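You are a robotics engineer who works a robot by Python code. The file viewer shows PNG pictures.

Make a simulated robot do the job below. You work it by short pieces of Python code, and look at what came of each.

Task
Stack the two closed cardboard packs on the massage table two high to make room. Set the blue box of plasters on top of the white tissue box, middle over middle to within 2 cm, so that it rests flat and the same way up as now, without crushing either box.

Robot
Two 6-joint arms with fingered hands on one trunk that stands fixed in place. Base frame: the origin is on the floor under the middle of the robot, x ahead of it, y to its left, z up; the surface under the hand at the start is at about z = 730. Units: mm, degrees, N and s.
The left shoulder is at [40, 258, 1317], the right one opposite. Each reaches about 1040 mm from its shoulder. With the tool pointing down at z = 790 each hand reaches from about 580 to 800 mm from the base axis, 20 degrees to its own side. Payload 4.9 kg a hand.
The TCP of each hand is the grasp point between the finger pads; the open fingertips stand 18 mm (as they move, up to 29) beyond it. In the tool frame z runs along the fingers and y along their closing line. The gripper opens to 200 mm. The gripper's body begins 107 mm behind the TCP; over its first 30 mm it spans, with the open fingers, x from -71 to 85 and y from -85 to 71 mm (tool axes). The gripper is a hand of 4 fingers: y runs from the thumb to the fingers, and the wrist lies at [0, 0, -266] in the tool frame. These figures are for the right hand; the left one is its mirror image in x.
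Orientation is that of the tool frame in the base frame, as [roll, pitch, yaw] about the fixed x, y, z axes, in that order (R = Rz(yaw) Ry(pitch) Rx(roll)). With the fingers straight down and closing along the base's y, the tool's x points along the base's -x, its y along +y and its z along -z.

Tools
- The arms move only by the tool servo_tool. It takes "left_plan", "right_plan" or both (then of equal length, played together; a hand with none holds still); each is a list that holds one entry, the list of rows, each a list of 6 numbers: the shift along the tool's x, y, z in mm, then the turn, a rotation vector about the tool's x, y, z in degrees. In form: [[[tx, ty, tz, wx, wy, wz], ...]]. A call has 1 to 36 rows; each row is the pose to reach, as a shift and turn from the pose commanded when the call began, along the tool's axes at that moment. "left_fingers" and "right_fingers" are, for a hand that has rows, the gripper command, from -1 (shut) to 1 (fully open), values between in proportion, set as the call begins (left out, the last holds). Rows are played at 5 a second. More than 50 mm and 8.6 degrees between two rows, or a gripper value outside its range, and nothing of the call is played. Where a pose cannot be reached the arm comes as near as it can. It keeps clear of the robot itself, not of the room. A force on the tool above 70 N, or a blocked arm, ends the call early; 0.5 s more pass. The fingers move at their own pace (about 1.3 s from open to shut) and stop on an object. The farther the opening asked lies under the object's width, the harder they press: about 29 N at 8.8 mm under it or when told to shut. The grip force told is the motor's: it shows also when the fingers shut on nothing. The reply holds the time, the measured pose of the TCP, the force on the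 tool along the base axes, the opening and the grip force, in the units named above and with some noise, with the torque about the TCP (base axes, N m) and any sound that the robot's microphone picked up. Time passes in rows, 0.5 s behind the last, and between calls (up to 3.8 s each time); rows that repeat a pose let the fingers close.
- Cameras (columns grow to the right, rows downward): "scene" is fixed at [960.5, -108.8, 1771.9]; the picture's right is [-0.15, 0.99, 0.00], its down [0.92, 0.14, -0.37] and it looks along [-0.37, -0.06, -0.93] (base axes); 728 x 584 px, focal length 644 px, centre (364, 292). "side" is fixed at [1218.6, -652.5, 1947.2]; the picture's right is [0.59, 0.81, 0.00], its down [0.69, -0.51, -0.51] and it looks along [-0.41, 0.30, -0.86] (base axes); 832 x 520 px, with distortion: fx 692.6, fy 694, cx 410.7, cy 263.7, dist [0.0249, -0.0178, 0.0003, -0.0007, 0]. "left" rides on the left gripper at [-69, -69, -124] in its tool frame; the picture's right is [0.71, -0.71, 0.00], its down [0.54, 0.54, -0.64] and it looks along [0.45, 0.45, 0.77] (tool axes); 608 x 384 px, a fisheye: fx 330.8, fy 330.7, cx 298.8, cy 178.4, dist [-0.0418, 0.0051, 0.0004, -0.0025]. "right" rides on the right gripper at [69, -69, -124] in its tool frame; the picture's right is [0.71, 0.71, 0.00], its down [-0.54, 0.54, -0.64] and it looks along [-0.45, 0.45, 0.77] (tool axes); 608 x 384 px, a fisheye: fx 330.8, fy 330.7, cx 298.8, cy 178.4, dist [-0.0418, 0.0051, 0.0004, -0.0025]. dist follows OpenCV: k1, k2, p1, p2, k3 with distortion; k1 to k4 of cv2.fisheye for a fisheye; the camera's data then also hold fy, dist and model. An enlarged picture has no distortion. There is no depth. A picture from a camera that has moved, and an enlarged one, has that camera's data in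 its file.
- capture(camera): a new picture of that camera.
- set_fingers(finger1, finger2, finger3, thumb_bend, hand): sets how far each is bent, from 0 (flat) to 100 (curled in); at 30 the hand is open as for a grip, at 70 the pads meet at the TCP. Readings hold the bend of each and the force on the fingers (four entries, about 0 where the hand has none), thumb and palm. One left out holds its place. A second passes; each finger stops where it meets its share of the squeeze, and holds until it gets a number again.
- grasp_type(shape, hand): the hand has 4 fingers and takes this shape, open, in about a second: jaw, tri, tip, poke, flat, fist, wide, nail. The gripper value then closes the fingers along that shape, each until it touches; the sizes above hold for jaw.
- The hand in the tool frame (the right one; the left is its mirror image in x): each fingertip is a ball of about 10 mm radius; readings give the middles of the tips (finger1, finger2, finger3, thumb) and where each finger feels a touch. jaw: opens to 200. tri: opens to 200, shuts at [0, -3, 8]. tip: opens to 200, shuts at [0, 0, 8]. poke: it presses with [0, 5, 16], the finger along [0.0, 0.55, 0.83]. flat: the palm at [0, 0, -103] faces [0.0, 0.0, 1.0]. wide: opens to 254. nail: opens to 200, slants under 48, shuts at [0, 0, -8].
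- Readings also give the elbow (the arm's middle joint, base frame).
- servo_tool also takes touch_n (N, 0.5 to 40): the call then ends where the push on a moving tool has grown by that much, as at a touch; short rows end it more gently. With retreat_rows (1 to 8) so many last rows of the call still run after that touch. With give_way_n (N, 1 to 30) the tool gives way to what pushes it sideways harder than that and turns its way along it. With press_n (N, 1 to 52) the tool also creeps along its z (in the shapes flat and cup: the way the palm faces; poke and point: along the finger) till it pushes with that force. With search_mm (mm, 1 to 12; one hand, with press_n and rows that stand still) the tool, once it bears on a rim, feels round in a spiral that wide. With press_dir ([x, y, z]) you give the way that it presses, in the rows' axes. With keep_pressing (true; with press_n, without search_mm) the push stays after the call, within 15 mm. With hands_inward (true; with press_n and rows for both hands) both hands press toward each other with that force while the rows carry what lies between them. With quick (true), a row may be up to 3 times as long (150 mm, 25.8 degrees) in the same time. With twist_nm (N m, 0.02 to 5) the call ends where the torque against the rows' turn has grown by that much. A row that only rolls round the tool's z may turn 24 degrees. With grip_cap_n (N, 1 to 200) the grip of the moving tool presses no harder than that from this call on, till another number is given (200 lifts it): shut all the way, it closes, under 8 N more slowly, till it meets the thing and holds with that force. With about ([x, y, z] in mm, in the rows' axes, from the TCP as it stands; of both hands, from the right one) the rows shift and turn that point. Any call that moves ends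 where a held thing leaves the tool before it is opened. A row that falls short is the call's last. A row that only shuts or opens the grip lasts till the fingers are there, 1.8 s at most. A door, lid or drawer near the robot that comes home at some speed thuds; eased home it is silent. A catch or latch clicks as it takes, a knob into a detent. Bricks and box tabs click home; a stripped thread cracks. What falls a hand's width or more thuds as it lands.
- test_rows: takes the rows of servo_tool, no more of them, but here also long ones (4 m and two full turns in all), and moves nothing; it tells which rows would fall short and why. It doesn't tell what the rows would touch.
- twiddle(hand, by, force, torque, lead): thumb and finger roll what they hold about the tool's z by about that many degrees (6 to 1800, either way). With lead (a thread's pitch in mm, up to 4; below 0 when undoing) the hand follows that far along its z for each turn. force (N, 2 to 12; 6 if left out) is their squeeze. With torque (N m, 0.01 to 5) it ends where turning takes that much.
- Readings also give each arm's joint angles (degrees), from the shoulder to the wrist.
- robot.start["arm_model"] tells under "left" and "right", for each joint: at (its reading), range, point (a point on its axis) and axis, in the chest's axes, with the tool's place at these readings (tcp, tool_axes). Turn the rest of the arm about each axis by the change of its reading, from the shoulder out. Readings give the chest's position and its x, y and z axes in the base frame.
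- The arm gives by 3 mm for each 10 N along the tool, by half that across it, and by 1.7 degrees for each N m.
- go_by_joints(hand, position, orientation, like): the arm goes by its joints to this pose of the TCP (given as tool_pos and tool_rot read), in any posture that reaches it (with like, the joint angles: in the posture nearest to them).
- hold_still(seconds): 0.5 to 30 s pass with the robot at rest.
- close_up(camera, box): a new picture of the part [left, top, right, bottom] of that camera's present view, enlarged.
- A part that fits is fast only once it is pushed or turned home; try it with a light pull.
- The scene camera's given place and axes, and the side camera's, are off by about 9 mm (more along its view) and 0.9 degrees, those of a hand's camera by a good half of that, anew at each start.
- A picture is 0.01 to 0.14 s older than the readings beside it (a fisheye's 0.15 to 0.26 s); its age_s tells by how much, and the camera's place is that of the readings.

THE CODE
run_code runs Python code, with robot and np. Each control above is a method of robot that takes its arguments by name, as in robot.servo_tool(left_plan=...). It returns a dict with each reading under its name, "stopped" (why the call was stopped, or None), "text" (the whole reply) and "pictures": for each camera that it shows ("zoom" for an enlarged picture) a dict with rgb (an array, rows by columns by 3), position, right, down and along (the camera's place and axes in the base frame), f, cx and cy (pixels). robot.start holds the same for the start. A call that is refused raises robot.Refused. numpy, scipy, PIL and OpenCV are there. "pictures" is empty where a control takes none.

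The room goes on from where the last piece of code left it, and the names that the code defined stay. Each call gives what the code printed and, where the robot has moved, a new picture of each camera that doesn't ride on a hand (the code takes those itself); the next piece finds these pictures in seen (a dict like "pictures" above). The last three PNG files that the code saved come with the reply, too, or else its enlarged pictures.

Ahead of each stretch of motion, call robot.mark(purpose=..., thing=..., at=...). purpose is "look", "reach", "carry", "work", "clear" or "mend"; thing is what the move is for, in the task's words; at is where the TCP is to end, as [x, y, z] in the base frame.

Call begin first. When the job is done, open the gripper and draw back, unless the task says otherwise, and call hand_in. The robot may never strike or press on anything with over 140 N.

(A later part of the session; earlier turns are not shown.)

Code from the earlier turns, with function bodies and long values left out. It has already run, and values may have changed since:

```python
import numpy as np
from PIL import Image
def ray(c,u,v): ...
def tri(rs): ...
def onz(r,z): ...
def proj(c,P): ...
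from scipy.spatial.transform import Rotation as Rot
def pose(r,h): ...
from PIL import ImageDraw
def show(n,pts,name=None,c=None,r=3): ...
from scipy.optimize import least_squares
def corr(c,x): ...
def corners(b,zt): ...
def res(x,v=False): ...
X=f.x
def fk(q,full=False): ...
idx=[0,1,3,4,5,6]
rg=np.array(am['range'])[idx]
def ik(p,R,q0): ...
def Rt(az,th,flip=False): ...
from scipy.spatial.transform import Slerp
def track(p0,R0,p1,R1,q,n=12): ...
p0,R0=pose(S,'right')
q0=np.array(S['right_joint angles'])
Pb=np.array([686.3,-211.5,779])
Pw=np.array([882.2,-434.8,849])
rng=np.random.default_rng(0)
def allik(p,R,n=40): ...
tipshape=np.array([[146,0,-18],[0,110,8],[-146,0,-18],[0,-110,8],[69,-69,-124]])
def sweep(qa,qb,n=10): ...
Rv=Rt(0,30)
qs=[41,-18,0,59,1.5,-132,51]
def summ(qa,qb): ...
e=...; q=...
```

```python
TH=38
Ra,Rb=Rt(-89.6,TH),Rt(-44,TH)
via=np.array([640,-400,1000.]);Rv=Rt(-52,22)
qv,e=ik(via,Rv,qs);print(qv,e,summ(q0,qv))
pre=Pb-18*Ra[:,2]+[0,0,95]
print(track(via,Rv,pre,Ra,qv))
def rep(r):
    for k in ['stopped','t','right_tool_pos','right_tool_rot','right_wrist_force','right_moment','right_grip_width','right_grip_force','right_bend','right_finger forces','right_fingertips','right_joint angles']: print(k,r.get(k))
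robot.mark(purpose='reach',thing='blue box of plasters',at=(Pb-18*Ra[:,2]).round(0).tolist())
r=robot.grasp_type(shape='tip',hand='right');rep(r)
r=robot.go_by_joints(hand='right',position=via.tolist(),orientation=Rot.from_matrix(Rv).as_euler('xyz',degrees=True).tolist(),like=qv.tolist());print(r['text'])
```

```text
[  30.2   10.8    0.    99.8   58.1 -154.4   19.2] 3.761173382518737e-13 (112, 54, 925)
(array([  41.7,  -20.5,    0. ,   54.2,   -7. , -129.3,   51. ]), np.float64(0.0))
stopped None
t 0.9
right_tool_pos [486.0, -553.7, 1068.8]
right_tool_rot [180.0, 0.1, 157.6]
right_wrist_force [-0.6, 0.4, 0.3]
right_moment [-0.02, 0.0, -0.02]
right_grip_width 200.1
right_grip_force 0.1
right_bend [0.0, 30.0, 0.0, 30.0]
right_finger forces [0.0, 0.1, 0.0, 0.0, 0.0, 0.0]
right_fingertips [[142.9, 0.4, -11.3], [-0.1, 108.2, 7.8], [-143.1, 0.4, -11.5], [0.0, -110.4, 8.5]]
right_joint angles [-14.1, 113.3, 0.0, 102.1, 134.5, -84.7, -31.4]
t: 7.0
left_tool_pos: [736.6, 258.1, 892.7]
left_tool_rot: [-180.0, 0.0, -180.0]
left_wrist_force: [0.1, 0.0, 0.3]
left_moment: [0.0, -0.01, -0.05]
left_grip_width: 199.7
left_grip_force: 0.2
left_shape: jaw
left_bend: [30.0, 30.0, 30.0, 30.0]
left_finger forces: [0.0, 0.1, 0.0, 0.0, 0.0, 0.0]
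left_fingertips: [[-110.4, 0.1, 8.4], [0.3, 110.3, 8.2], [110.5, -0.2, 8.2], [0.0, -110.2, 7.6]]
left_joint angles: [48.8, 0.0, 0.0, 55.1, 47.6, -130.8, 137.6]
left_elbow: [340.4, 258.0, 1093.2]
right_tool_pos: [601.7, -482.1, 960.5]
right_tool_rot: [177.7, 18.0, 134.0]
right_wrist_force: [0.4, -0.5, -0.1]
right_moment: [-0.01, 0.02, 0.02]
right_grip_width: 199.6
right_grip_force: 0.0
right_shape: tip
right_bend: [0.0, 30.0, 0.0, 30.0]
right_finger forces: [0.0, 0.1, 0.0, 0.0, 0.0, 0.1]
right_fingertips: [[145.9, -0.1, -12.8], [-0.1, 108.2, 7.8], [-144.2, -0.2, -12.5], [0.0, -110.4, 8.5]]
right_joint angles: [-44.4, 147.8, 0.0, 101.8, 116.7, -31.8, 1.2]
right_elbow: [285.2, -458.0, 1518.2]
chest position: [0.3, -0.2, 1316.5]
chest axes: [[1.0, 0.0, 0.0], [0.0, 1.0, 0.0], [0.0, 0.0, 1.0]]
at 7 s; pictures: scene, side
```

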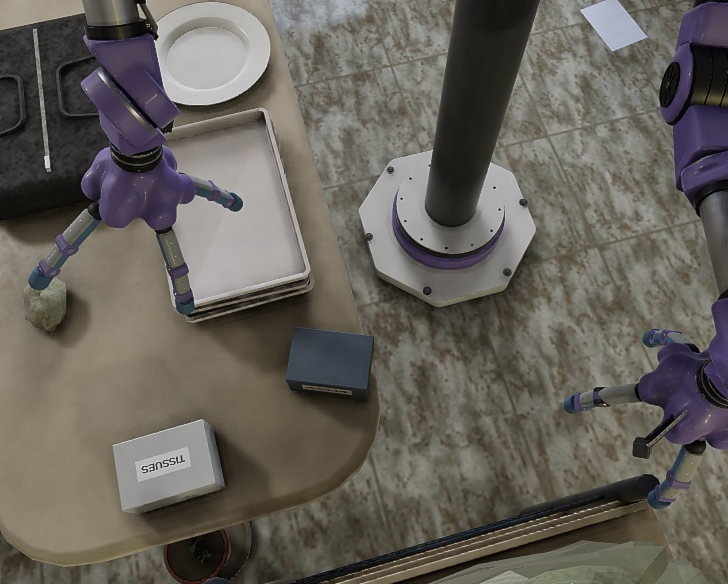

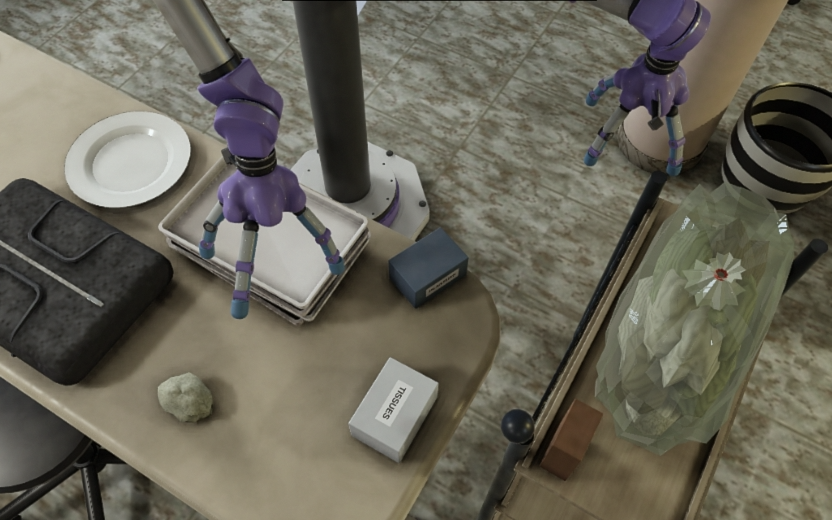

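```python
print({k:v for k,v in r.items() if k not in ('text','pictures') and not k.startswith('left')})
print(Rot.from_matrix(Rv).as_euler('xyz',degrees=True))
p1,R1=pose(r,'right');q1=np.array(r['right_joint angles']);print(fk(q1)[0],p1)
print(allik(via,Rv,30))
def rowof(pc,Rc,p,R): return np.r_[Rc.T@(p-pc),np.degrees(Rot.from_matrix(Rc.T@R).as_rotvec())].tolist()
for nm,(p,R) in dict(via=(via,Rv),pre=(pre,Ra),place=(Pw-18*Rb[:,2],Rb)).items():
    t=robot.test_rows(right_plan=[[rowof(p1,R1,p,R)]]);print(nm,t['text'] if isinstance(t,dict) else t)
```

```text
{'stopped': None, 't': 7.0, 'right_tool_pos': [601.7, -482.1, 960.5], 'right_tool_rot': [177.7, 18.0, 134.0], 'right_wrist_force': [0.4, -0.5, -0.1], 'right_moment': [-0.01, 0.02, 0.02], 'right_grip_width': 199.6, 'right_grip_force': 0.0, 'right_shape': 'tip', 'right_bend': [0.0, 30.0, 0.0, 30.0], 'right_finger forces': [0.0, 0.1, 0.0, 0.0, 0.0, 0.1], 'right_fingertips': [[145.9, -0.1, -12.8], [-0.1, 108.2, 7.8], [-144.2, -0.2, -12.5], [0.0, -110.4, 8.5]], 'right_joint angles': [-44.4, 147.8, 0.0, 101.8, 116.7, -31.8, 1.2], 'right_elbow': [285.2, -458.0, 1518.2], 'chest position': [0.3, -0.2, 1316.5], 'chest axes': [[1.0, 0.0, 0.0], [0.0, 1.0, 0.0], [0.0, 0.0, 1.0]]}
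[-180.   22.  128.]
[ 603.  -482.8  959.9] [ 601.7 -482.1  960.5]
[array([  30.2,   10.8,    0. ,   99.8,   58.1, -154.4,   19.2]), array([ 30.2,  10.8,   0. ,  99.8, 106.9, 154.4,  68.1])]
via every row is in reach
right fingertips at the last pose, as now bent (base frame): [[615.0, -204.0, 981.0], [782.0, -267.0, 1024.0], [753.0, -425.0, 1110.0], [595.0, -380.0, 1030.0]]
pre right hand would fall short: row 1 (row 1: the arm would meet the robot's body; short by 131.0 mm and 21.0 degrees; no clear posture reaches the last pose from here)
right fingertips at the last pose, as now bent (base frame): [[773.0, -21.0, 819.0], [866.0, -154.0, 905.0], [745.0, -234.0, 1016.0], [649.0, -130.0, 900.0]]
place right hand would fall short: row 1 (row 1: the arm is stretched; short by 28.0 mm and 2.0 degrees; no clear posture reaches the last pose from here)
right fingertips at the last pose, as now bent (base frame): [[842.0, -296.0, 817.0], [1006.0, -321.0, 895.0], [984.0, -459.0, 1011.0], [836.0, -459.0, 903.0]]
at 7 s; pictures: scene, side
```

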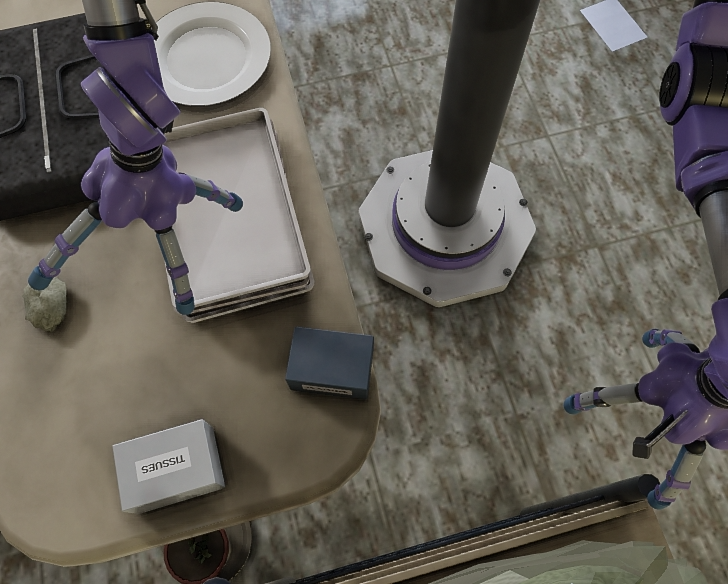

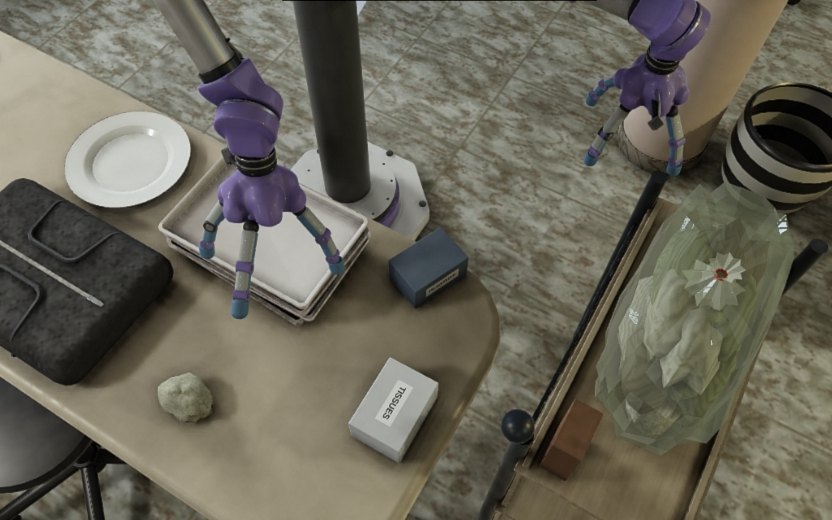

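```python
t=robot.test_rows(right_plan=[[[0,0,0,0,0,0]]]);print(t)
print((via+np.array(r['right_fingertips'])@Rv.T).round(0))
for nm,(p,R) in dict(back=(p1,R1),pre=(pre,Ra),grasp=(Pb-18*Ra[:,2],Ra),place=(Pw-18*Rb[:,2],Rb)).items():
    t=robot.test_rows(right_plan=[[rowof(via,Rv,p,R)]]);print(nm,t['text'])
c=robot.capture(camera='right');print(c['text']);Image.fromarray(c['pictures']['right']['rgb']).save('r1.png')
print(allik(p1,R1,30))
```

```text
{'stopped': None, 'text': 'every row is in reach\nright fingertips at the last pose, as now bent (base frame): [[554.0, -289.0, 957.0], [728.0, -335.0, 993.0], [720.0, -502.0, 1066.0], [555.0, -470.0, 993.0]]', 'every row is in reach': '', 'right fingertips at the last pose, as now bent (base frame)': [[554.0, -289.0, 957.0], [728.0, -335.0, 993.0], [720.0, -502.0, 1066.0], [555.0, -470.0, 993.0]], 'pictures': {}}
[[ 554. -290.  957.]
 [ 727. -336.  993.]
 [ 719. -502. 1066.]
 [ 555. -470.  992.]]
back every row is in reach
right fingertips at the last pose, as now bent (base frame): [[502.0, -380.0, 928.0], [681.0, -407.0, 957.0], [694.0, -579.0, 1018.0], [526.0, -561.0, 949.0]]
pre right hand would fall short: row 1 (row 1: the arm would meet the robot's body; short by 99.0 mm and 17.0 degrees; no clear posture reaches the last pose from here; it does with the tool turned by [30.0, 0.0, 0.0] degrees about the base axes)
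right fingertips at the last pose, as now bent (base frame): [[685.0, -77.0, 809.0], [795.0, -205.0, 882.0], [687.0, -307.0, 988.0], [576.0, -206.0, 882.0]]
grasp right hand would fall short: row 1 (row 1: the arm would meet the robot's body; short by 123.0 mm and 18.0 degrees; no clear posture reaches the last pose from here; it does with the tool turned by [30.0, 0.0, 0.0] degrees about the base axes)
right fingertips at the last pose, as now bent (base frame): [[685.0, -77.0, 714.0], [795.0, -205.0, 787.0], [687.0, -307.0, 893.0], [576.0, -206.0, 787.0]]
place every row is in reach
right fingertips at the last pose, as now bent (base frame): [[786.0, -342.0, 784.0], [954.0, -352.0, 857.0], [951.0, -501.0, 963.0], [801.0, -510.0, 857.0]]
taken
[array([  20.6,   32.4,    0. ,  102.1,   73.8, -137. ,    9.3]), array([ 20.6,  32.4,   0. , 102.1, 150.2, 137.1,  85.7])]
at 7 s; pictures: scene, side, r1.png
```

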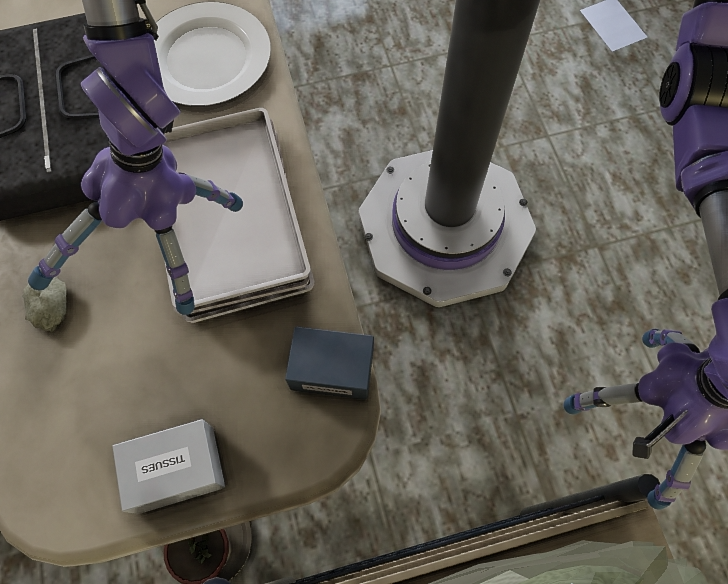

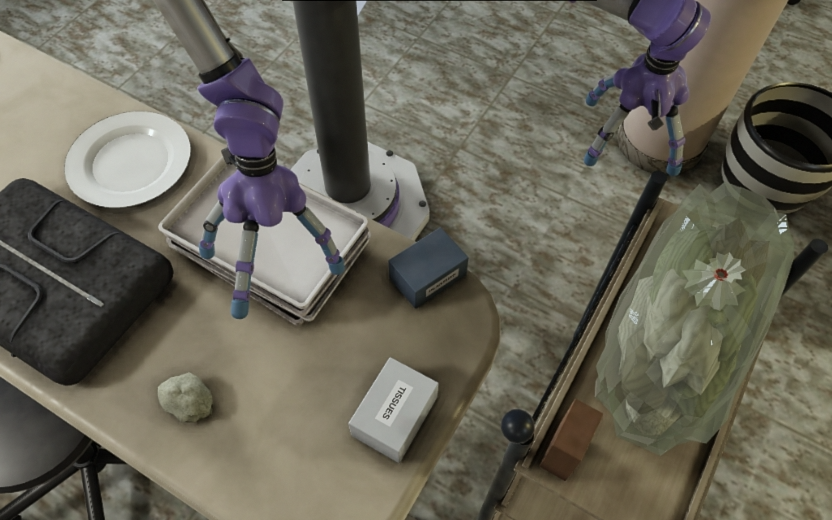

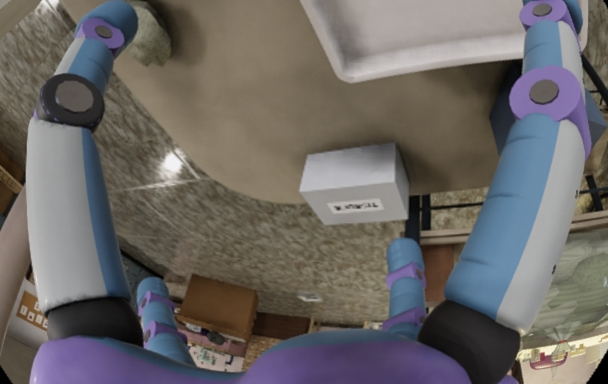

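```python
def tr(nm,*ps,pc=None,Rc=None):
    pc=via if pc is None else pc;Rc=Rv if Rc is None else Rc
    t=robot.test_rows(right_plan=[[rowof(pc,Rc,p,R) for p,R in ps]]);print(nm,t['text'].replace('\nright fingertips at the last pose, as now bent (base frame)',' | tips'))
for th in [24,26,28]:
    R=Rt(0.4,th);a=np.array([686.3,-211.5,782])-18*R[:,2];b=np.array([882.2,-434.8,852])-18*R[:,2]
    tr(f'grasp{th}',(a+[0,0,100],R),(a,R));tr(f'place{th}',(b+[0,0,30],R),(b,R));print(ik(b,R,[53,14,0,36,34,-71,-83]))
for y in [-190,-170,-150,-130]:
    tr(f'y{y}',(np.array([680,y,800.]),Rt(0,26)))
# singular surface: widest wrist offset against joint 2
for q4 in [102,110,120,130]:
    ys=[(fk([0,q2,0,q4,120,-110,-10],True)[2][5][1],q2) for q2 in np.arange(70,110,.25)];y,q2s=min(ys)
    for qq1 in [0,10]:
        q=np.array([qq1,q2s,0,q4,125,-110,-10]);p,R,pts=fk(q,True);print(q4,q2s,'wrist',pts[5],'tcp',p,R[:,2].round(2)*100)
```

```text
grasp24 every row is in reach | tips: [[540.0, -213.0, 751.0], [681.0, -103.0, 791.0], [806.0, -211.0, 869.0], [683.0, -322.0, 791.0]]
place24 right hand would fall short: row 2 (row 2: the arm is stretched; short by 5.0 mm and 0.0 degrees; no clear posture reaches the last pose from here; it does with the tool turned by [0.0, -30.0, 0.0] degrees about the base axes) | tips: [[736.0, -436.0, 821.0], [877.0, -326.0, 861.0], [1002.0, -434.0, 939.0], [879.0, -545.0, 861.0]]
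(array([ 69. ,  13.3,   0. ,   9.7,  29.3, -65.5, -88.4]), np.float64(1.6953293224158767))
grasp26 every row is in reach | tips: [[541.0, -212.0, 746.0], [681.0, -103.0, 791.0], [803.0, -211.0, 873.0], [683.0, -322.0, 791.0]]
place26 every row is in reach | tips: [[737.0, -436.0, 816.0], [877.0, -326.0, 861.0], [999.0, -434.0, 943.0], [879.0, -545.0, 861.0]]
(array([ 61.5,  13.7,   0. ,  23. ,  32.5, -70.5, -85.5]), np.float64(6.236846755970208e-13))
grasp28 every row is in reach | tips: [[543.0, -213.0, 741.0], [681.0, -103.0, 791.0], [800.0, -211.0, 877.0], [682.0, -322.0, 791.0]]
place28 every row is in reach | tips: [[739.0, -436.0, 811.0], [877.0, -326.0, 861.0], [996.0, -434.0, 947.0], [878.0, -545.0, 861.0]]
(array([ 57.2,  14. ,   0. ,  30.1,  34. , -71.6, -84.5]), np.float64(3.125363643239568e-13))
y-190 right hand would fall short: row 1 (row 1: the arm would meet the robot's body; short by 15.0 mm and 3.0 degrees; no clear posture reaches the last pose from here; it does with the tool turned by [0.0, 15.0, 0.0] degrees about the base axes) | tips: [[543.0, -190.0, 748.0], [684.0, -81.0, 793.0], [805.0, -190.0, 875.0], [684.0, -300.0, 793.0]]
y-170 right hand would fall short: row 1 (row 1: the arm would meet the robot's body; short by 64.0 mm and 10.0 degrees; no clear posture reaches the last pose from here; it does with the tool turned by [0.0, 15.0, 0.0] degrees about the base axes) | tips: [[543.0, -170.0, 748.0], [684.0, -61.0, 793.0], [805.0, -170.0, 875.0], [684.0, -280.0, 793.0]]
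y-150 right hand would fall short: row 1 (row 1: the arm would meet the robot's body; short by 104.0 mm and 17.0 degrees; no clear posture reaches the last pose from here; it does with the tool turned by [10.0, 11.0, 5.0] degrees about the base axes) | tips: [[543.0, -150.0, 748.0], [684.0, -41.0, 793.0], [805.0, -150.0, 875.0], [684.0, -260.0, 793.0]]
y-130 right hand would fall short: row 1 (row 1: the arm would meet the robot's body; short by 134.0 mm and 21.0 degrees; no clear posture reaches the last pose from here; it does with the tool turned by [10.0, 11.0, 5.0] degrees about the base axes) | tips: [[543.0, -130.0, 748.0], [683.0, -21.0, 793.0], [805.0, -130.0, 875.0], [683.0, -240.0, 793.0]]
102 90.0 wrist [ 468.7 -580.6 1316.5] tcp [ 467.6 -583.4 1050.8] [  -0.   -1. -100.]
102 90.0 wrist [ 462.2 -580.6 1391. ] tcp [ 507.3 -583.4 1129.1] [ 17.  -1. -99.]
110 90.0 wrist [ 457.8 -526.  1316.5] tcp [ 457.1 -528.9 1050.8] [  -0.   -1. -100.]
110 90.0 wrist [ 451.5 -526.  1389.1] tcp [ 496.9 -528.9 1127.3] [ 17.  -1. -99.]
120 90.0 wrist [ 433.7 -460.8 1316.5] tcp [ 433.5 -463.7 1050.8] [  -0.   -1. -100.]
120 90.0 wrist [ 427.7 -460.8 1384.9] tcp [ 473.7 -463.7 1123.2] [ 17.  -1. -98.]
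130 90.0 wrist [ 398.6 -400.7 1316.5] tcp [ 398.9 -403.7 1050.8] [   0.   -1. -100.]
130 90.0 wrist [ 393.2 -400.7 1378.8] tcp [ 439.6 -403.7 1117.2] [ 17.  -1. -98.]
at 7 s; pictures: scene, side
```

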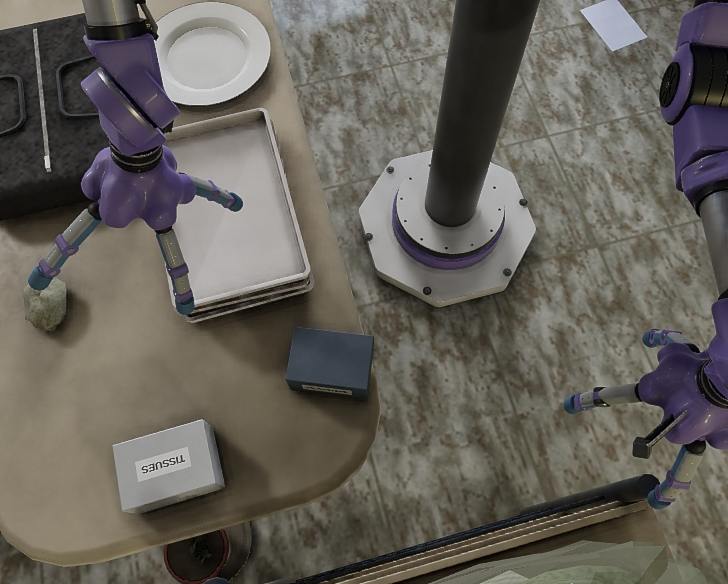

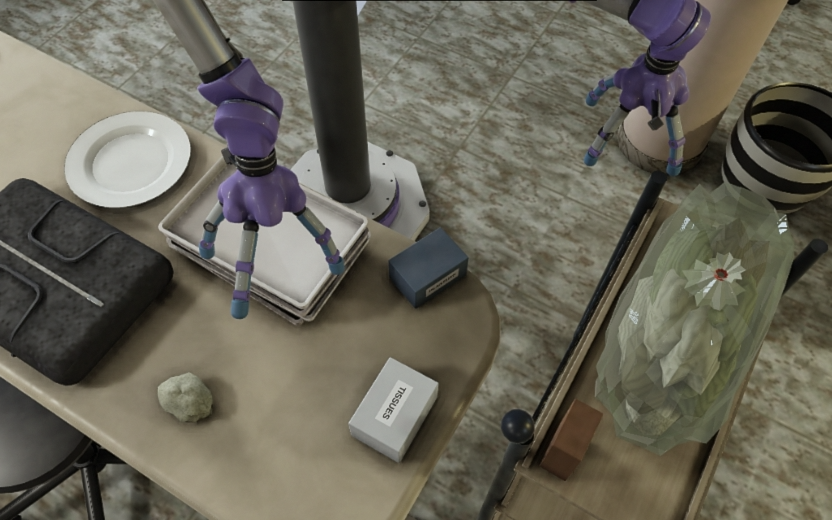

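```python
Rs=Rt(-25,12)
def fitw(q124,R,w0):
    def f(w):
        q=np.r_[q124[0],q124[1],0,q124[2],w];return Rot.from_matrix(fk(q)[1]@R.T).as_rotvec()
    w=least_squares(f,w0).x;return np.r_[q124[0],q124[1],0,q124[2],w]
qsg=fitw([8,88,110],Rs,[125,-110,-10]);ps,_=fk(qsg);print(qsg,ps,summ(qv,qsg))
robot.mark(purpose='mend',thing='arm posture for the blue box of plasters',at=ps.round(0).tolist())
r=robot.go_by_joints(hand='right',position=ps.tolist(),orientation=Rot.from_matrix(Rs).as_euler('xyz',degrees=True).tolist(),like=qsg.tolist());rep(r);print(r['right_elbow'])
print(robot.test_rows(right_plan=[[[0]*6]])['text'],(ps+np.array(r['right_fingertips'])@Rs.T).round(0))
```

```text
[   8.    88.     0.   110.   117.4 -109.   -10.3] [ 505.1 -549.2 1105.5] (70, 6, 957)
stopped None
t 11.9
right_tool_pos [504.0, -548.1, 1105.8]
right_tool_rot [179.9, 11.8, 154.8]
right_wrist_force [-0.2, 0.3, 0.0]
right_moment [-0.01, 0.03, -0.01]
right_grip_width 199.6
right_grip_force 0.1
right_bend [0.0, 30.0, 0.0, 30.0]
right_finger forces [0.0, 0.0, 0.1, 0.0, 0.1, 0.0]
right_fingertips [[145.9, -0.1, -12.8], [0.1, 110.7, 8.5], [-145.4, 0.3, -13.1], [0.0, -110.4, 8.5]]
right_joint angles [4.1, 94.0, 0.0, 109.9, 118.3, -101.4, -13.3]
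[73.7, -630.1, 1344.8]
every row is in reach
right fingertips at the last pose, as now bent (base frame): [[373.0, -488.0, 1088.0], [553.0, -450.0, 1098.0], [632.0, -608.0, 1149.0], [460.0, -650.0, 1098.0]] [[ 373. -488. 1088.]
 [ 553. -450. 1097.]
 [ 632. -608. 1149.]
 [ 460. -650. 1097.]]
at 12 s; pictures: scene, side
```

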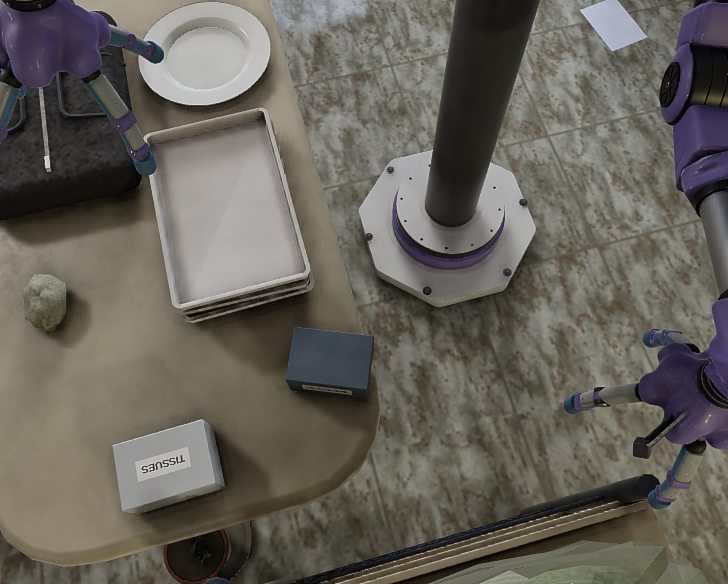

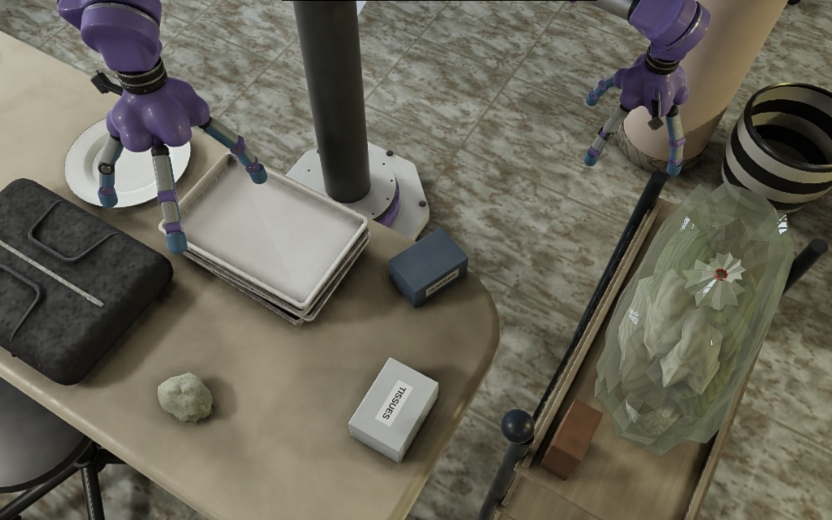

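```python
r=robot.hold_still(seconds=1.0);rep(r);print(r['right_elbow'])
```

```text
stopped None
t 12.9
right_tool_pos [504.1, -548.0, 1105.8]
right_tool_rot [179.9, 11.8, 154.8]
right_wrist_force [-0.9, 0.5, 0.0]
right_moment [0.03, 0.02, -0.01]
right_grip_width 199.6
right_grip_force 0.0
right_bend [0.0, 30.0, 0.0, 30.0]
right_finger forces [0.0, 0.0, 0.0, 0.0, 0.0, 0.0]
right_fingertips [[145.9, -0.1, -12.8], [0.1, 110.7, 8.5], [-145.4, 0.3, -13.1], [0.0, -110.4, 8.5]]
right_joint angles [4.1, 94.0, 0.0, 109.8, 118.3, -101.4, -13.3]
[73.7, -630.1, 1344.8]
at 13 s; pictures: scene, side
```

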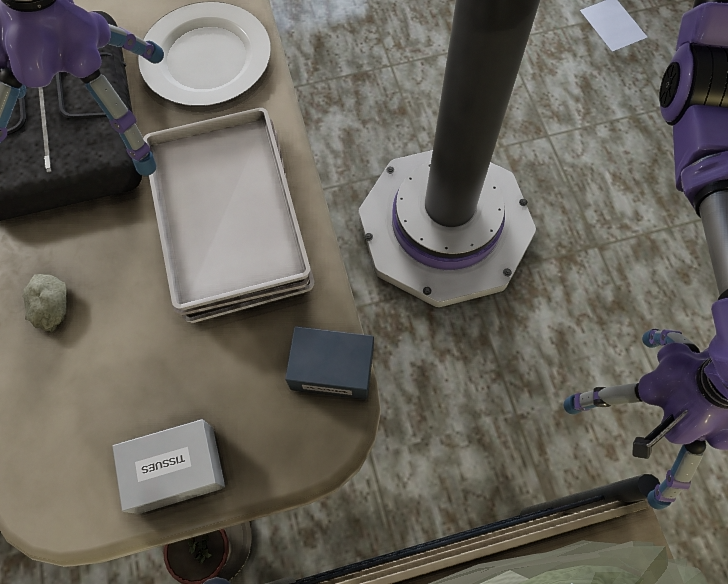

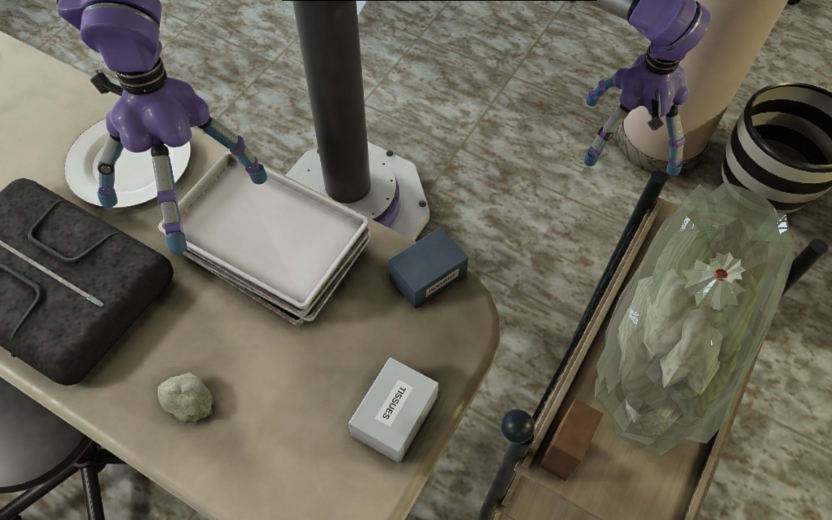

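```python
pc,Rc=ps.copy(),Rs.copy()
def play(poses,**kw):
    global pc,Rc
    rows=[rowof(pc,Rc,p,R) for p,R in poses]
    r=robot.servo_tool(right_plan=[rows],**kw)
    pc,Rc=poses[-1][0].copy(),poses[-1][1].copy()
    return r
def wr(q1,q2,q4): return fk([q1,q2,0,q4,120,-110,-10],True)[2][5]
off=ps-fk(qsg,True)[2][5];E=fk([8,90,0,110,120,-110,-10],True)[2][3]
poses=[]
for q1_,into in [(4,1.5),(-1,2),(-6,2),(-11,0)]:
    w=wr(q1_,90,110);n=(E-w)/np.linalg.norm(E-w);poses.append((w+into*n+off,Rs))
print([p.round(1) for p,_ in poses])
tr('down',*poses,pc=pc,Rc=Rc)
# least-norm estimate of how joint 2 follows
q=np.array(r['right_joint angles'],float);pa=fk(q)[0]
def jac(q):
    p,R=fk(q);J=np.zeros((6,6))
    for j,i in enumerate(idx):
        d=q.copy();d[i]+=.01;pp,RR=fk(d);J[:,j]=np.r_[(pp-p)/1000,Rot.from_matrix(RR@R.T).as_rotvec()]/np.radians(.01)
    return J,p,R
for pb,_ in poses:
    for s in np.linspace(.1,1,10):
        J,p,R=jac(q);e=np.r_[(pa+(pb-pa)*s-p)/1000,Rot.from_matrix(Rs@R.T).as_rotvec()]
        q[idx]+=np.degrees(J.T@np.linalg.solve(J@J.T+.03**2*np.eye(6),e))
    pa=pb;print(q)
```

```text
[array([ 505.4, -549.8, 1085.7]), array([ 505.9, -549.9, 1049.4]), array([ 503.7, -549.9, 1013.2]), array([ 500.2, -549.4,  976.9])]
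down right hand would fall short: row 2 (row 2: the arm can't take that pose from this posture; short by 24.0 mm and 0.0 degrees; another posture of the arm reaches the last pose) | tips: [[368.0, -488.0, 959.0], [548.0, -450.0, 969.0], [627.0, -609.0, 1020.0], [455.0, -650.0, 969.0]]
[   3.8   90.3    0.   110.   115.1 -102.5  -12.9]
[  0.1  88.3   0.  110.  110.2 -98.9 -14.2]
[ -4.8  88.2   0.  110.  105.7 -92.9 -16. ]
[ -9.1  87.    0.  110.  101.2 -88.2 -17.2]
at 13 s; pictures: scene, side
```

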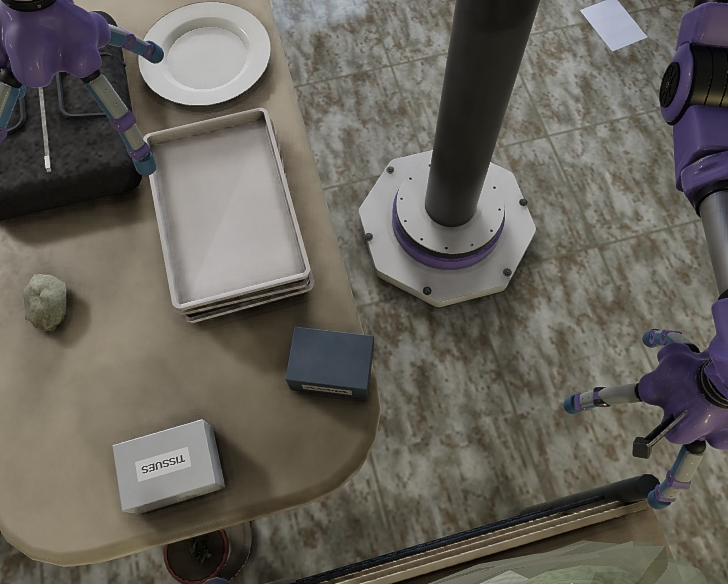

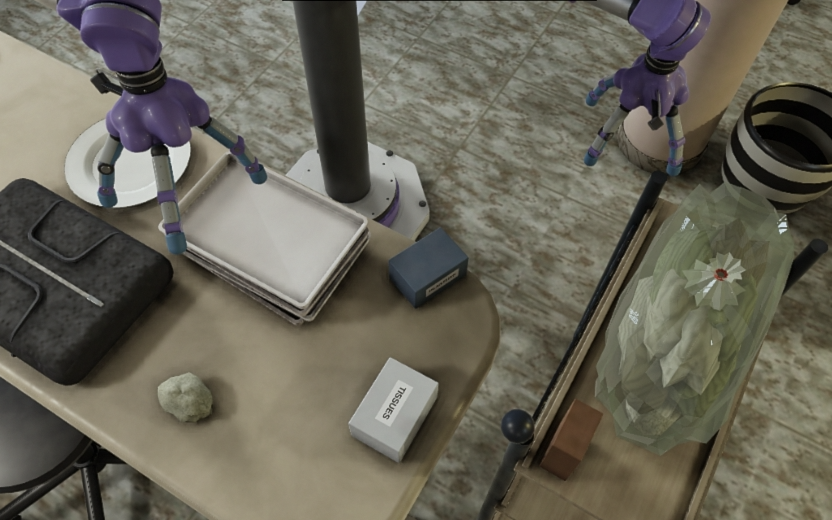

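```python
for q2s in [(88,88,88,88),(88,87.5,87,86),(87,86,85,84),(86,84,82,80)]:
    poses=[(wr(a,b,110)+off,Rs) for a,b in zip((4,-0.5,-5,-9.5),q2s)]
    tr(str(q2s),*poses,pc=pc,Rc=Rc)
    tr('   then place',*poses,(np.array([600,-480,980.]),Rs),(np.array([874,-434.8,870]),Rt(0,28)),pc=pc,Rc=Rc)
    q=np.array(r['right_joint angles'],float);pa=fk(q)[0]
    for pb,_ in poses:
        for s in np.linspace(.1,1,10):
            J,p,R=jac(q);e=np.r_[(pa+(pb-pa)*s-p)/1000,Rot.from_matrix(Rs@R.T).as_rotvec()]
            q[idx]+=np.degrees(J.T@np.linalg.solve(J@J.T+.03**2*np.eye(6),e))
        pa=pb
    print(q,pb)
```

```text
(88, 88, 88, 88) every row is in reach | tips: [[369.0, -488.0, 961.0], [549.0, -450.0, 971.0], [628.0, -608.0, 1022.0], [456.0, -650.0, 971.0]]
   then place every row is in reach | tips: [[739.0, -435.0, 813.0], [878.0, -325.0, 863.0], [997.0, -435.0, 950.0], [878.0, -545.0, 863.0]]
[ -7.9  85.5   0.  109.9 101.  -90.3 -16.8] [ 500.6 -549.2  978.4]
(88, 87.5, 87, 86) every row is in reach | tips: [[367.0, -487.0, 952.0], [547.0, -450.0, 961.0], [626.0, -608.0, 1012.0], [454.0, -649.0, 961.0]]
   then place every row is in reach | tips: [[739.0, -435.0, 813.0], [878.0, -325.0, 863.0], [997.0, -435.0, 950.0], [878.0, -545.0, 863.0]]
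[ -8.7  84.7   0.  109.9  99.8 -89.7 -17. ] [ 499.1 -548.7  969.2]
(87, 86, 85, 84) every row is in reach | tips: [[366.0, -486.0, 942.0], [546.0, -449.0, 952.0], [625.0, -607.0, 1003.0], [453.0, -648.0, 952.0]]
   then place every row is in reach | tips: [[739.0, -435.0, 813.0], [878.0, -325.0, 863.0], [997.0, -435.0, 950.0], [878.0, -545.0, 863.0]]
[ -9.1  83.4   0.  110.   98.4 -89.7 -17. ] [ 497.5 -547.9  960. ]
(86, 84, 82, 80) every row is in reach | tips: [[363.0, -484.0, 924.0], [542.0, -446.0, 934.0], [621.0, -605.0, 985.0], [450.0, -646.0, 934.0]]
   then place every row is in reach | tips: [[739.0, -435.0, 813.0], [878.0, -325.0, 863.0], [997.0, -435.0, 950.0], [878.0, -545.0, 863.0]]
[ -9.5  80.    0.  110.   95.5 -90.7 -16.9] [ 494.5 -545.3  941.8]
at 13 s; pictures: scene, side
```

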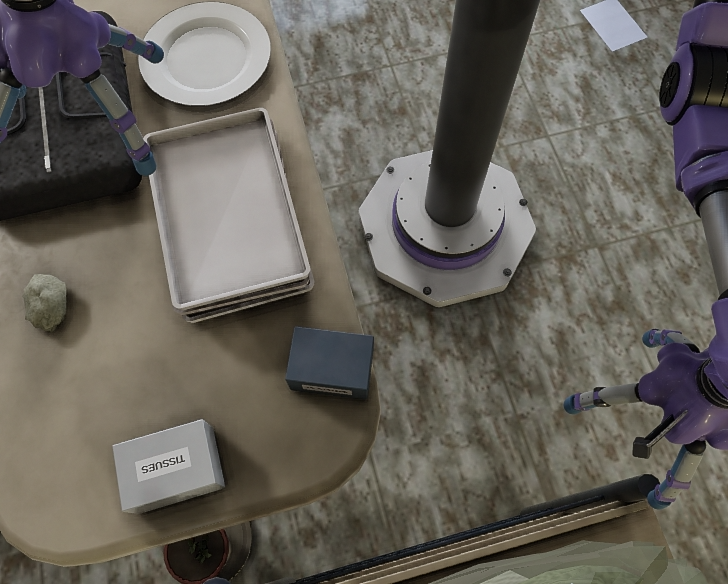

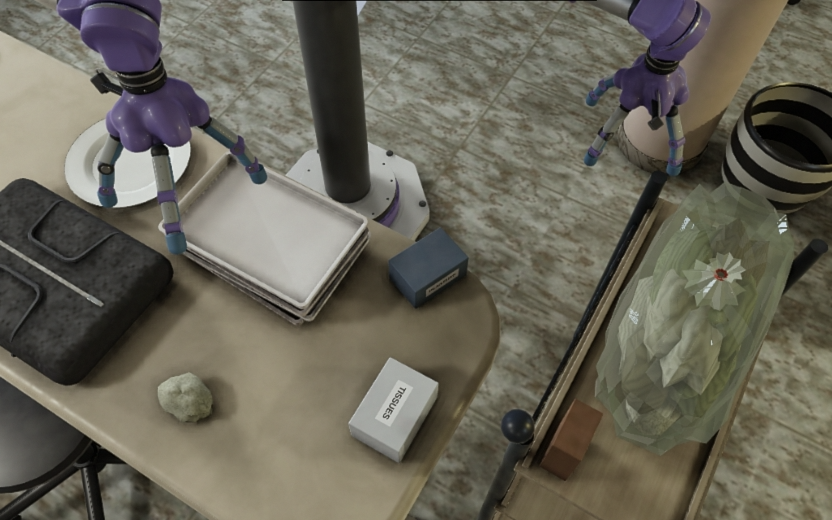

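```python
poses=[(wr(a,b,110)+off,Rs) for a,b in zip((4,-0.5,-5,-9.5),(88,88,88,87))]
robot.mark(purpose='mend',thing='arm posture for the blue box of plasters',at=poses[-1][0].round(0).tolist())
r=play(poses);rep(r);print(pc,r['right_elbow'])
tr('place',(np.array([600,-480,980.]),Rs),(np.array([874,-434.8,870]),Rt(0,28)),pc=pc,Rc=Rc)
```

```text
stopped None
t 14.2
right_tool_pos [501.8, -551.7, 974.0]
right_tool_rot [-179.8, 12.0, 154.8]
right_wrist_force [0.3, 0.1, 0.0]
right_moment [-0.01, -0.01, -0.03]
right_grip_width 199.6
right_grip_force 0.1
right_bend [0.0, 30.0, 0.0, 30.0]
right_finger forces [0.0, 0.1, 0.1, 0.0, 0.0, 0.0]
right_fingertips [[145.9, -0.1, -12.8], [0.1, 110.7, 8.5], [-145.4, 0.3, -13.1], [0.0, -110.4, 8.5]]
right_joint angles [-7.7, 84.3, 0.0, 109.5, 100.4, -91.0, -17.0]
[ 499.9 -549.   973.8] [66.1, -628.5, 1278.4]
place every row is in reach | tips: [[739.0, -435.0, 813.0], [878.0, -325.0, 863.0], [997.0, -435.0, 950.0], [878.0, -545.0, 863.0]]
at 14 s; pictures: scene, side
```

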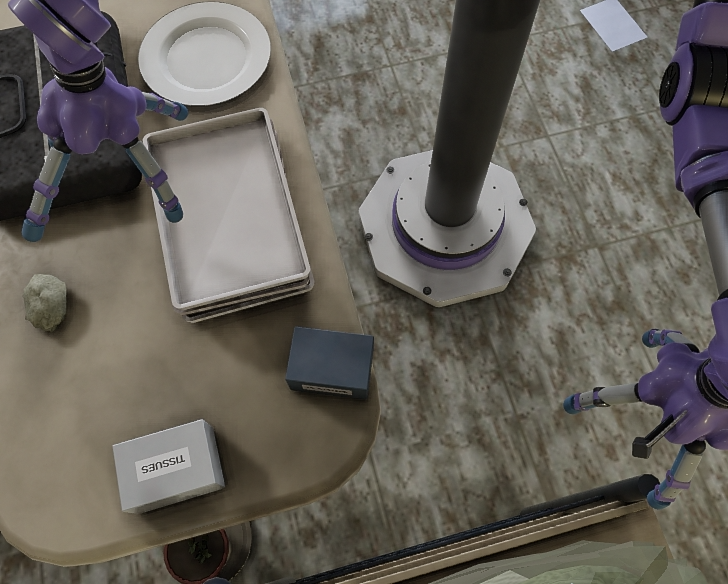

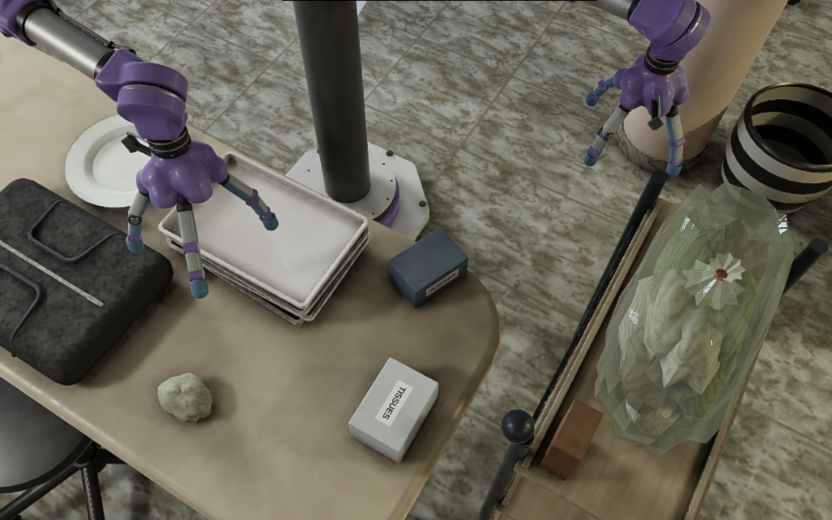

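```python
Rg=Rt(0.4,25)
pinch=np.array([683.5,-211.5,782.]);G=pinch-18*Rg[:,2];pre=G+[0,0,85]
def bez(cp,s):
    cp=[np.array(c,float) for c in cp]
    while len(cp)>1: cp=[a+(b-a)*s for a,b in zip(cp,cp[1:])]
    return cp[0]
def path(cp,Ra,Rb,n,rend=1.0,ease=lambda u:u*u*(3-2*u)):
    ss=np.linspace(0,1,400);pts=np.array([bez(cp,s) for s in ss]);L=np.r_[0,np.cumsum(np.linalg.norm(np.diff(pts,axis=0),axis=1))];L/=L[-1]
    sl=Slerp([0,1],Rot.from_matrix([Ra,Rb]));out=[]
    for u in np.linspace(0,1,n+1)[1:]:
        f=ease(u);out.append((bez(cp,np.interp(f,L,ss)),sl(min(1,f/rend)).as_matrix()))
    return out
poses=path([pc,(545,-450,965),(660,-240,1000),pre+[-2,-2,85],pre],Rc,Rg,17,0.9)
q=np.array(r['right_joint angles'],float);pp=pc
for p,R in poses:
    q,e=ik(p,R,q);print(p.round(0),np.linalg.norm(p-pp).round(0),q,round(e,1),'f1',(p+R@[146,0,-13]).round(0));pp=p
tr('approach',*poses,(G,Rg),pc=pc,Rc=Rc)
```

```text
[ 502. -545.  974.] 4.0 [ -6.2  81.8   0.  110.2  99.6 -93.8 -16. ] 0.0 f1 [ 370. -484.  956.]
[ 507. -534.  973.] 12.0 [  -1.8   74.3    0.   110.8   97.8 -102.1  -14.2] 0.0 f1 [ 374. -475.  954.]
[ 515. -517.  972.] 19.0 [   2.4   66.4    0.   111.5   95.9 -110.6  -12.3] 0.0 f1 [ 381. -461.  952.]
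[ 526. -494.  973.] 25.0 [   6.4   58.2    0.   112.3   93.9 -119.1  -10.6] 0.0 f1 [ 391. -442.  950.]
[ 540. -468.  973.] 30.0 [  10.1   49.5    0.   112.9   91.6 -127.4   -9.3] 0.0 f1 [ 403. -420.  948.]
[ 555. -438.  975.] 34.0 [  13.4   40.7    0.   113.2   88.7 -135.    -8.9] 0.0 f1 [ 417. -396.  946.]
[ 572. -406.  976.] 36.0 [  16.2   31.8    0.   113.    84.7 -141.    -9.8] 0.0 f1 [ 433. -369.  945.]
[ 589. -372.  977.] 38.0 [  18.6   23.2    0.   112.3   79.  -144.6  -12.8] 0.0 f1 [ 450. -342.  942.]
[ 607. -338.  976.] 38.0 [  20.5   15.2    0.   111.1   71.2 -144.9  -18.2] 0.0 f1 [ 467. -314.  939.]
[ 625. -305.  975.] 38.0 [  21.9    7.9    0.   109.3   62.  -142.3  -25.4] 0.0 f1 [ 485. -287.  934.]
[ 642. -274.  970.] 36.0 [  22.8    1.8    0.   107.1   52.5 -137.4  -33.1] 0.0 f1 [ 502. -261.  926.]
[ 657. -246.  959.] 33.0 [  23.    -3.     0.   104.6   43.9 -131.2  -40.6] 0.0 f1 [ 518. -239.  913.]
[ 668. -225.  941.] 30.0 [  22.3   -6.     0.   102.1   37.1 -124.2  -47.2] 0.0 f1 [ 530. -223.  892.]
[ 673. -215.  919.] 25.0 [  21.    -7.2    0.   100.    32.9 -118.2  -51.7] 0.0 f1 [ 536. -216.  869.]
[ 675. -212.  900.] 19.0 [  20.    -7.4    0.    98.4   30.6 -114.4  -53.6] 0.0 f1 [ 537. -213.  850.]
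[ 676. -212.  888.] 12.0 [  19.4   -7.4    0.    97.5   29.4 -112.   -54.8] 0.0 f1 [ 538. -213.  838.]
[ 676. -212.  883.] 4.0 [  19.1   -7.4    0.    97.1   29.  -111.2  -55.1] 0.0 f1 [ 538. -213.  833.]
approach every row is in reach | tips: [[538.0, -213.0, 748.0], [679.0, -102.0, 791.0], [803.0, -211.0, 872.0], [680.0, -322.0, 791.0]]
at 14 s; pictures: scene, side
```

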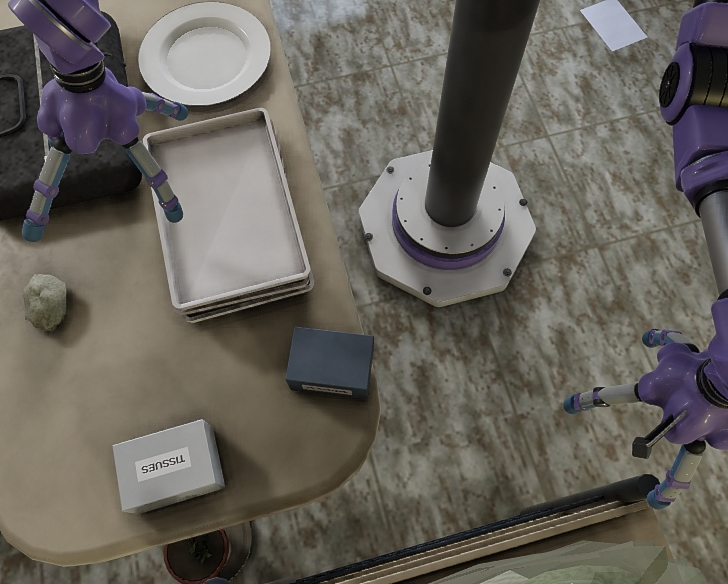

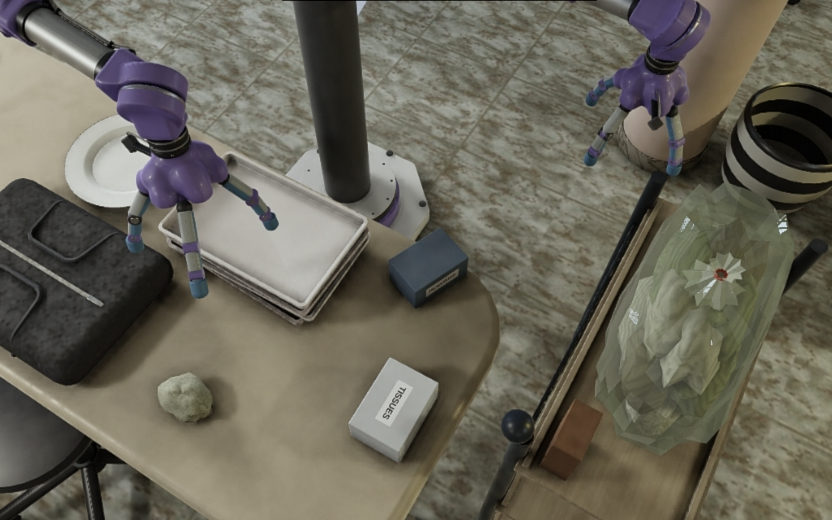

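```python
robot.mark(purpose='reach',thing='blue box of plasters',at=G.round(0).tolist())
r=play(poses,right_fingers=0.8);rep(r);print(pc)
rpre=r
H1=robot.capture(camera='right')['pictures']['right']
im=Image.fromarray(H1['rgb']).resize((1216,768),Image.LANCZOS);d=ImageDraw.Draw(im)
for b in (X[18:24],X[24:30]):
    for u,v in proj(H1,np.array(list(corners(b,X[30]).values())))*2+.5: d.ellipse([u-3,v-3,u+3,v+3],outline='red')
im.save('h1.png')
```

```text
stopped None
t 17.9
right_tool_pos [675.7, -212.2, 884.1]
right_tool_rot [180.0, 24.8, -179.7]
right_wrist_force [0.3, -0.2, -0.3]
right_moment [-0.01, 0.02, 0.01]
right_grip_width 179.4
right_grip_force 0.0
right_bend [0.0, 34.0, 0.0, 35.0]
right_finger forces [0.0, 0.0, 0.0, 0.1, 0.0, 0.1]
right_fingertips [[145.9, -0.3, -14.4], [-0.1, 99.5, 7.6], [-145.4, 0.3, -13.1], [-0.8, -99.1, 8.0]]
right_joint angles [19.2, -7.3, 0.0, 97.2, 29.2, -111.5, -54.9]
[ 675.9 -211.6  883.3]
at 18 s; pictures: scene, side, h1.png
```

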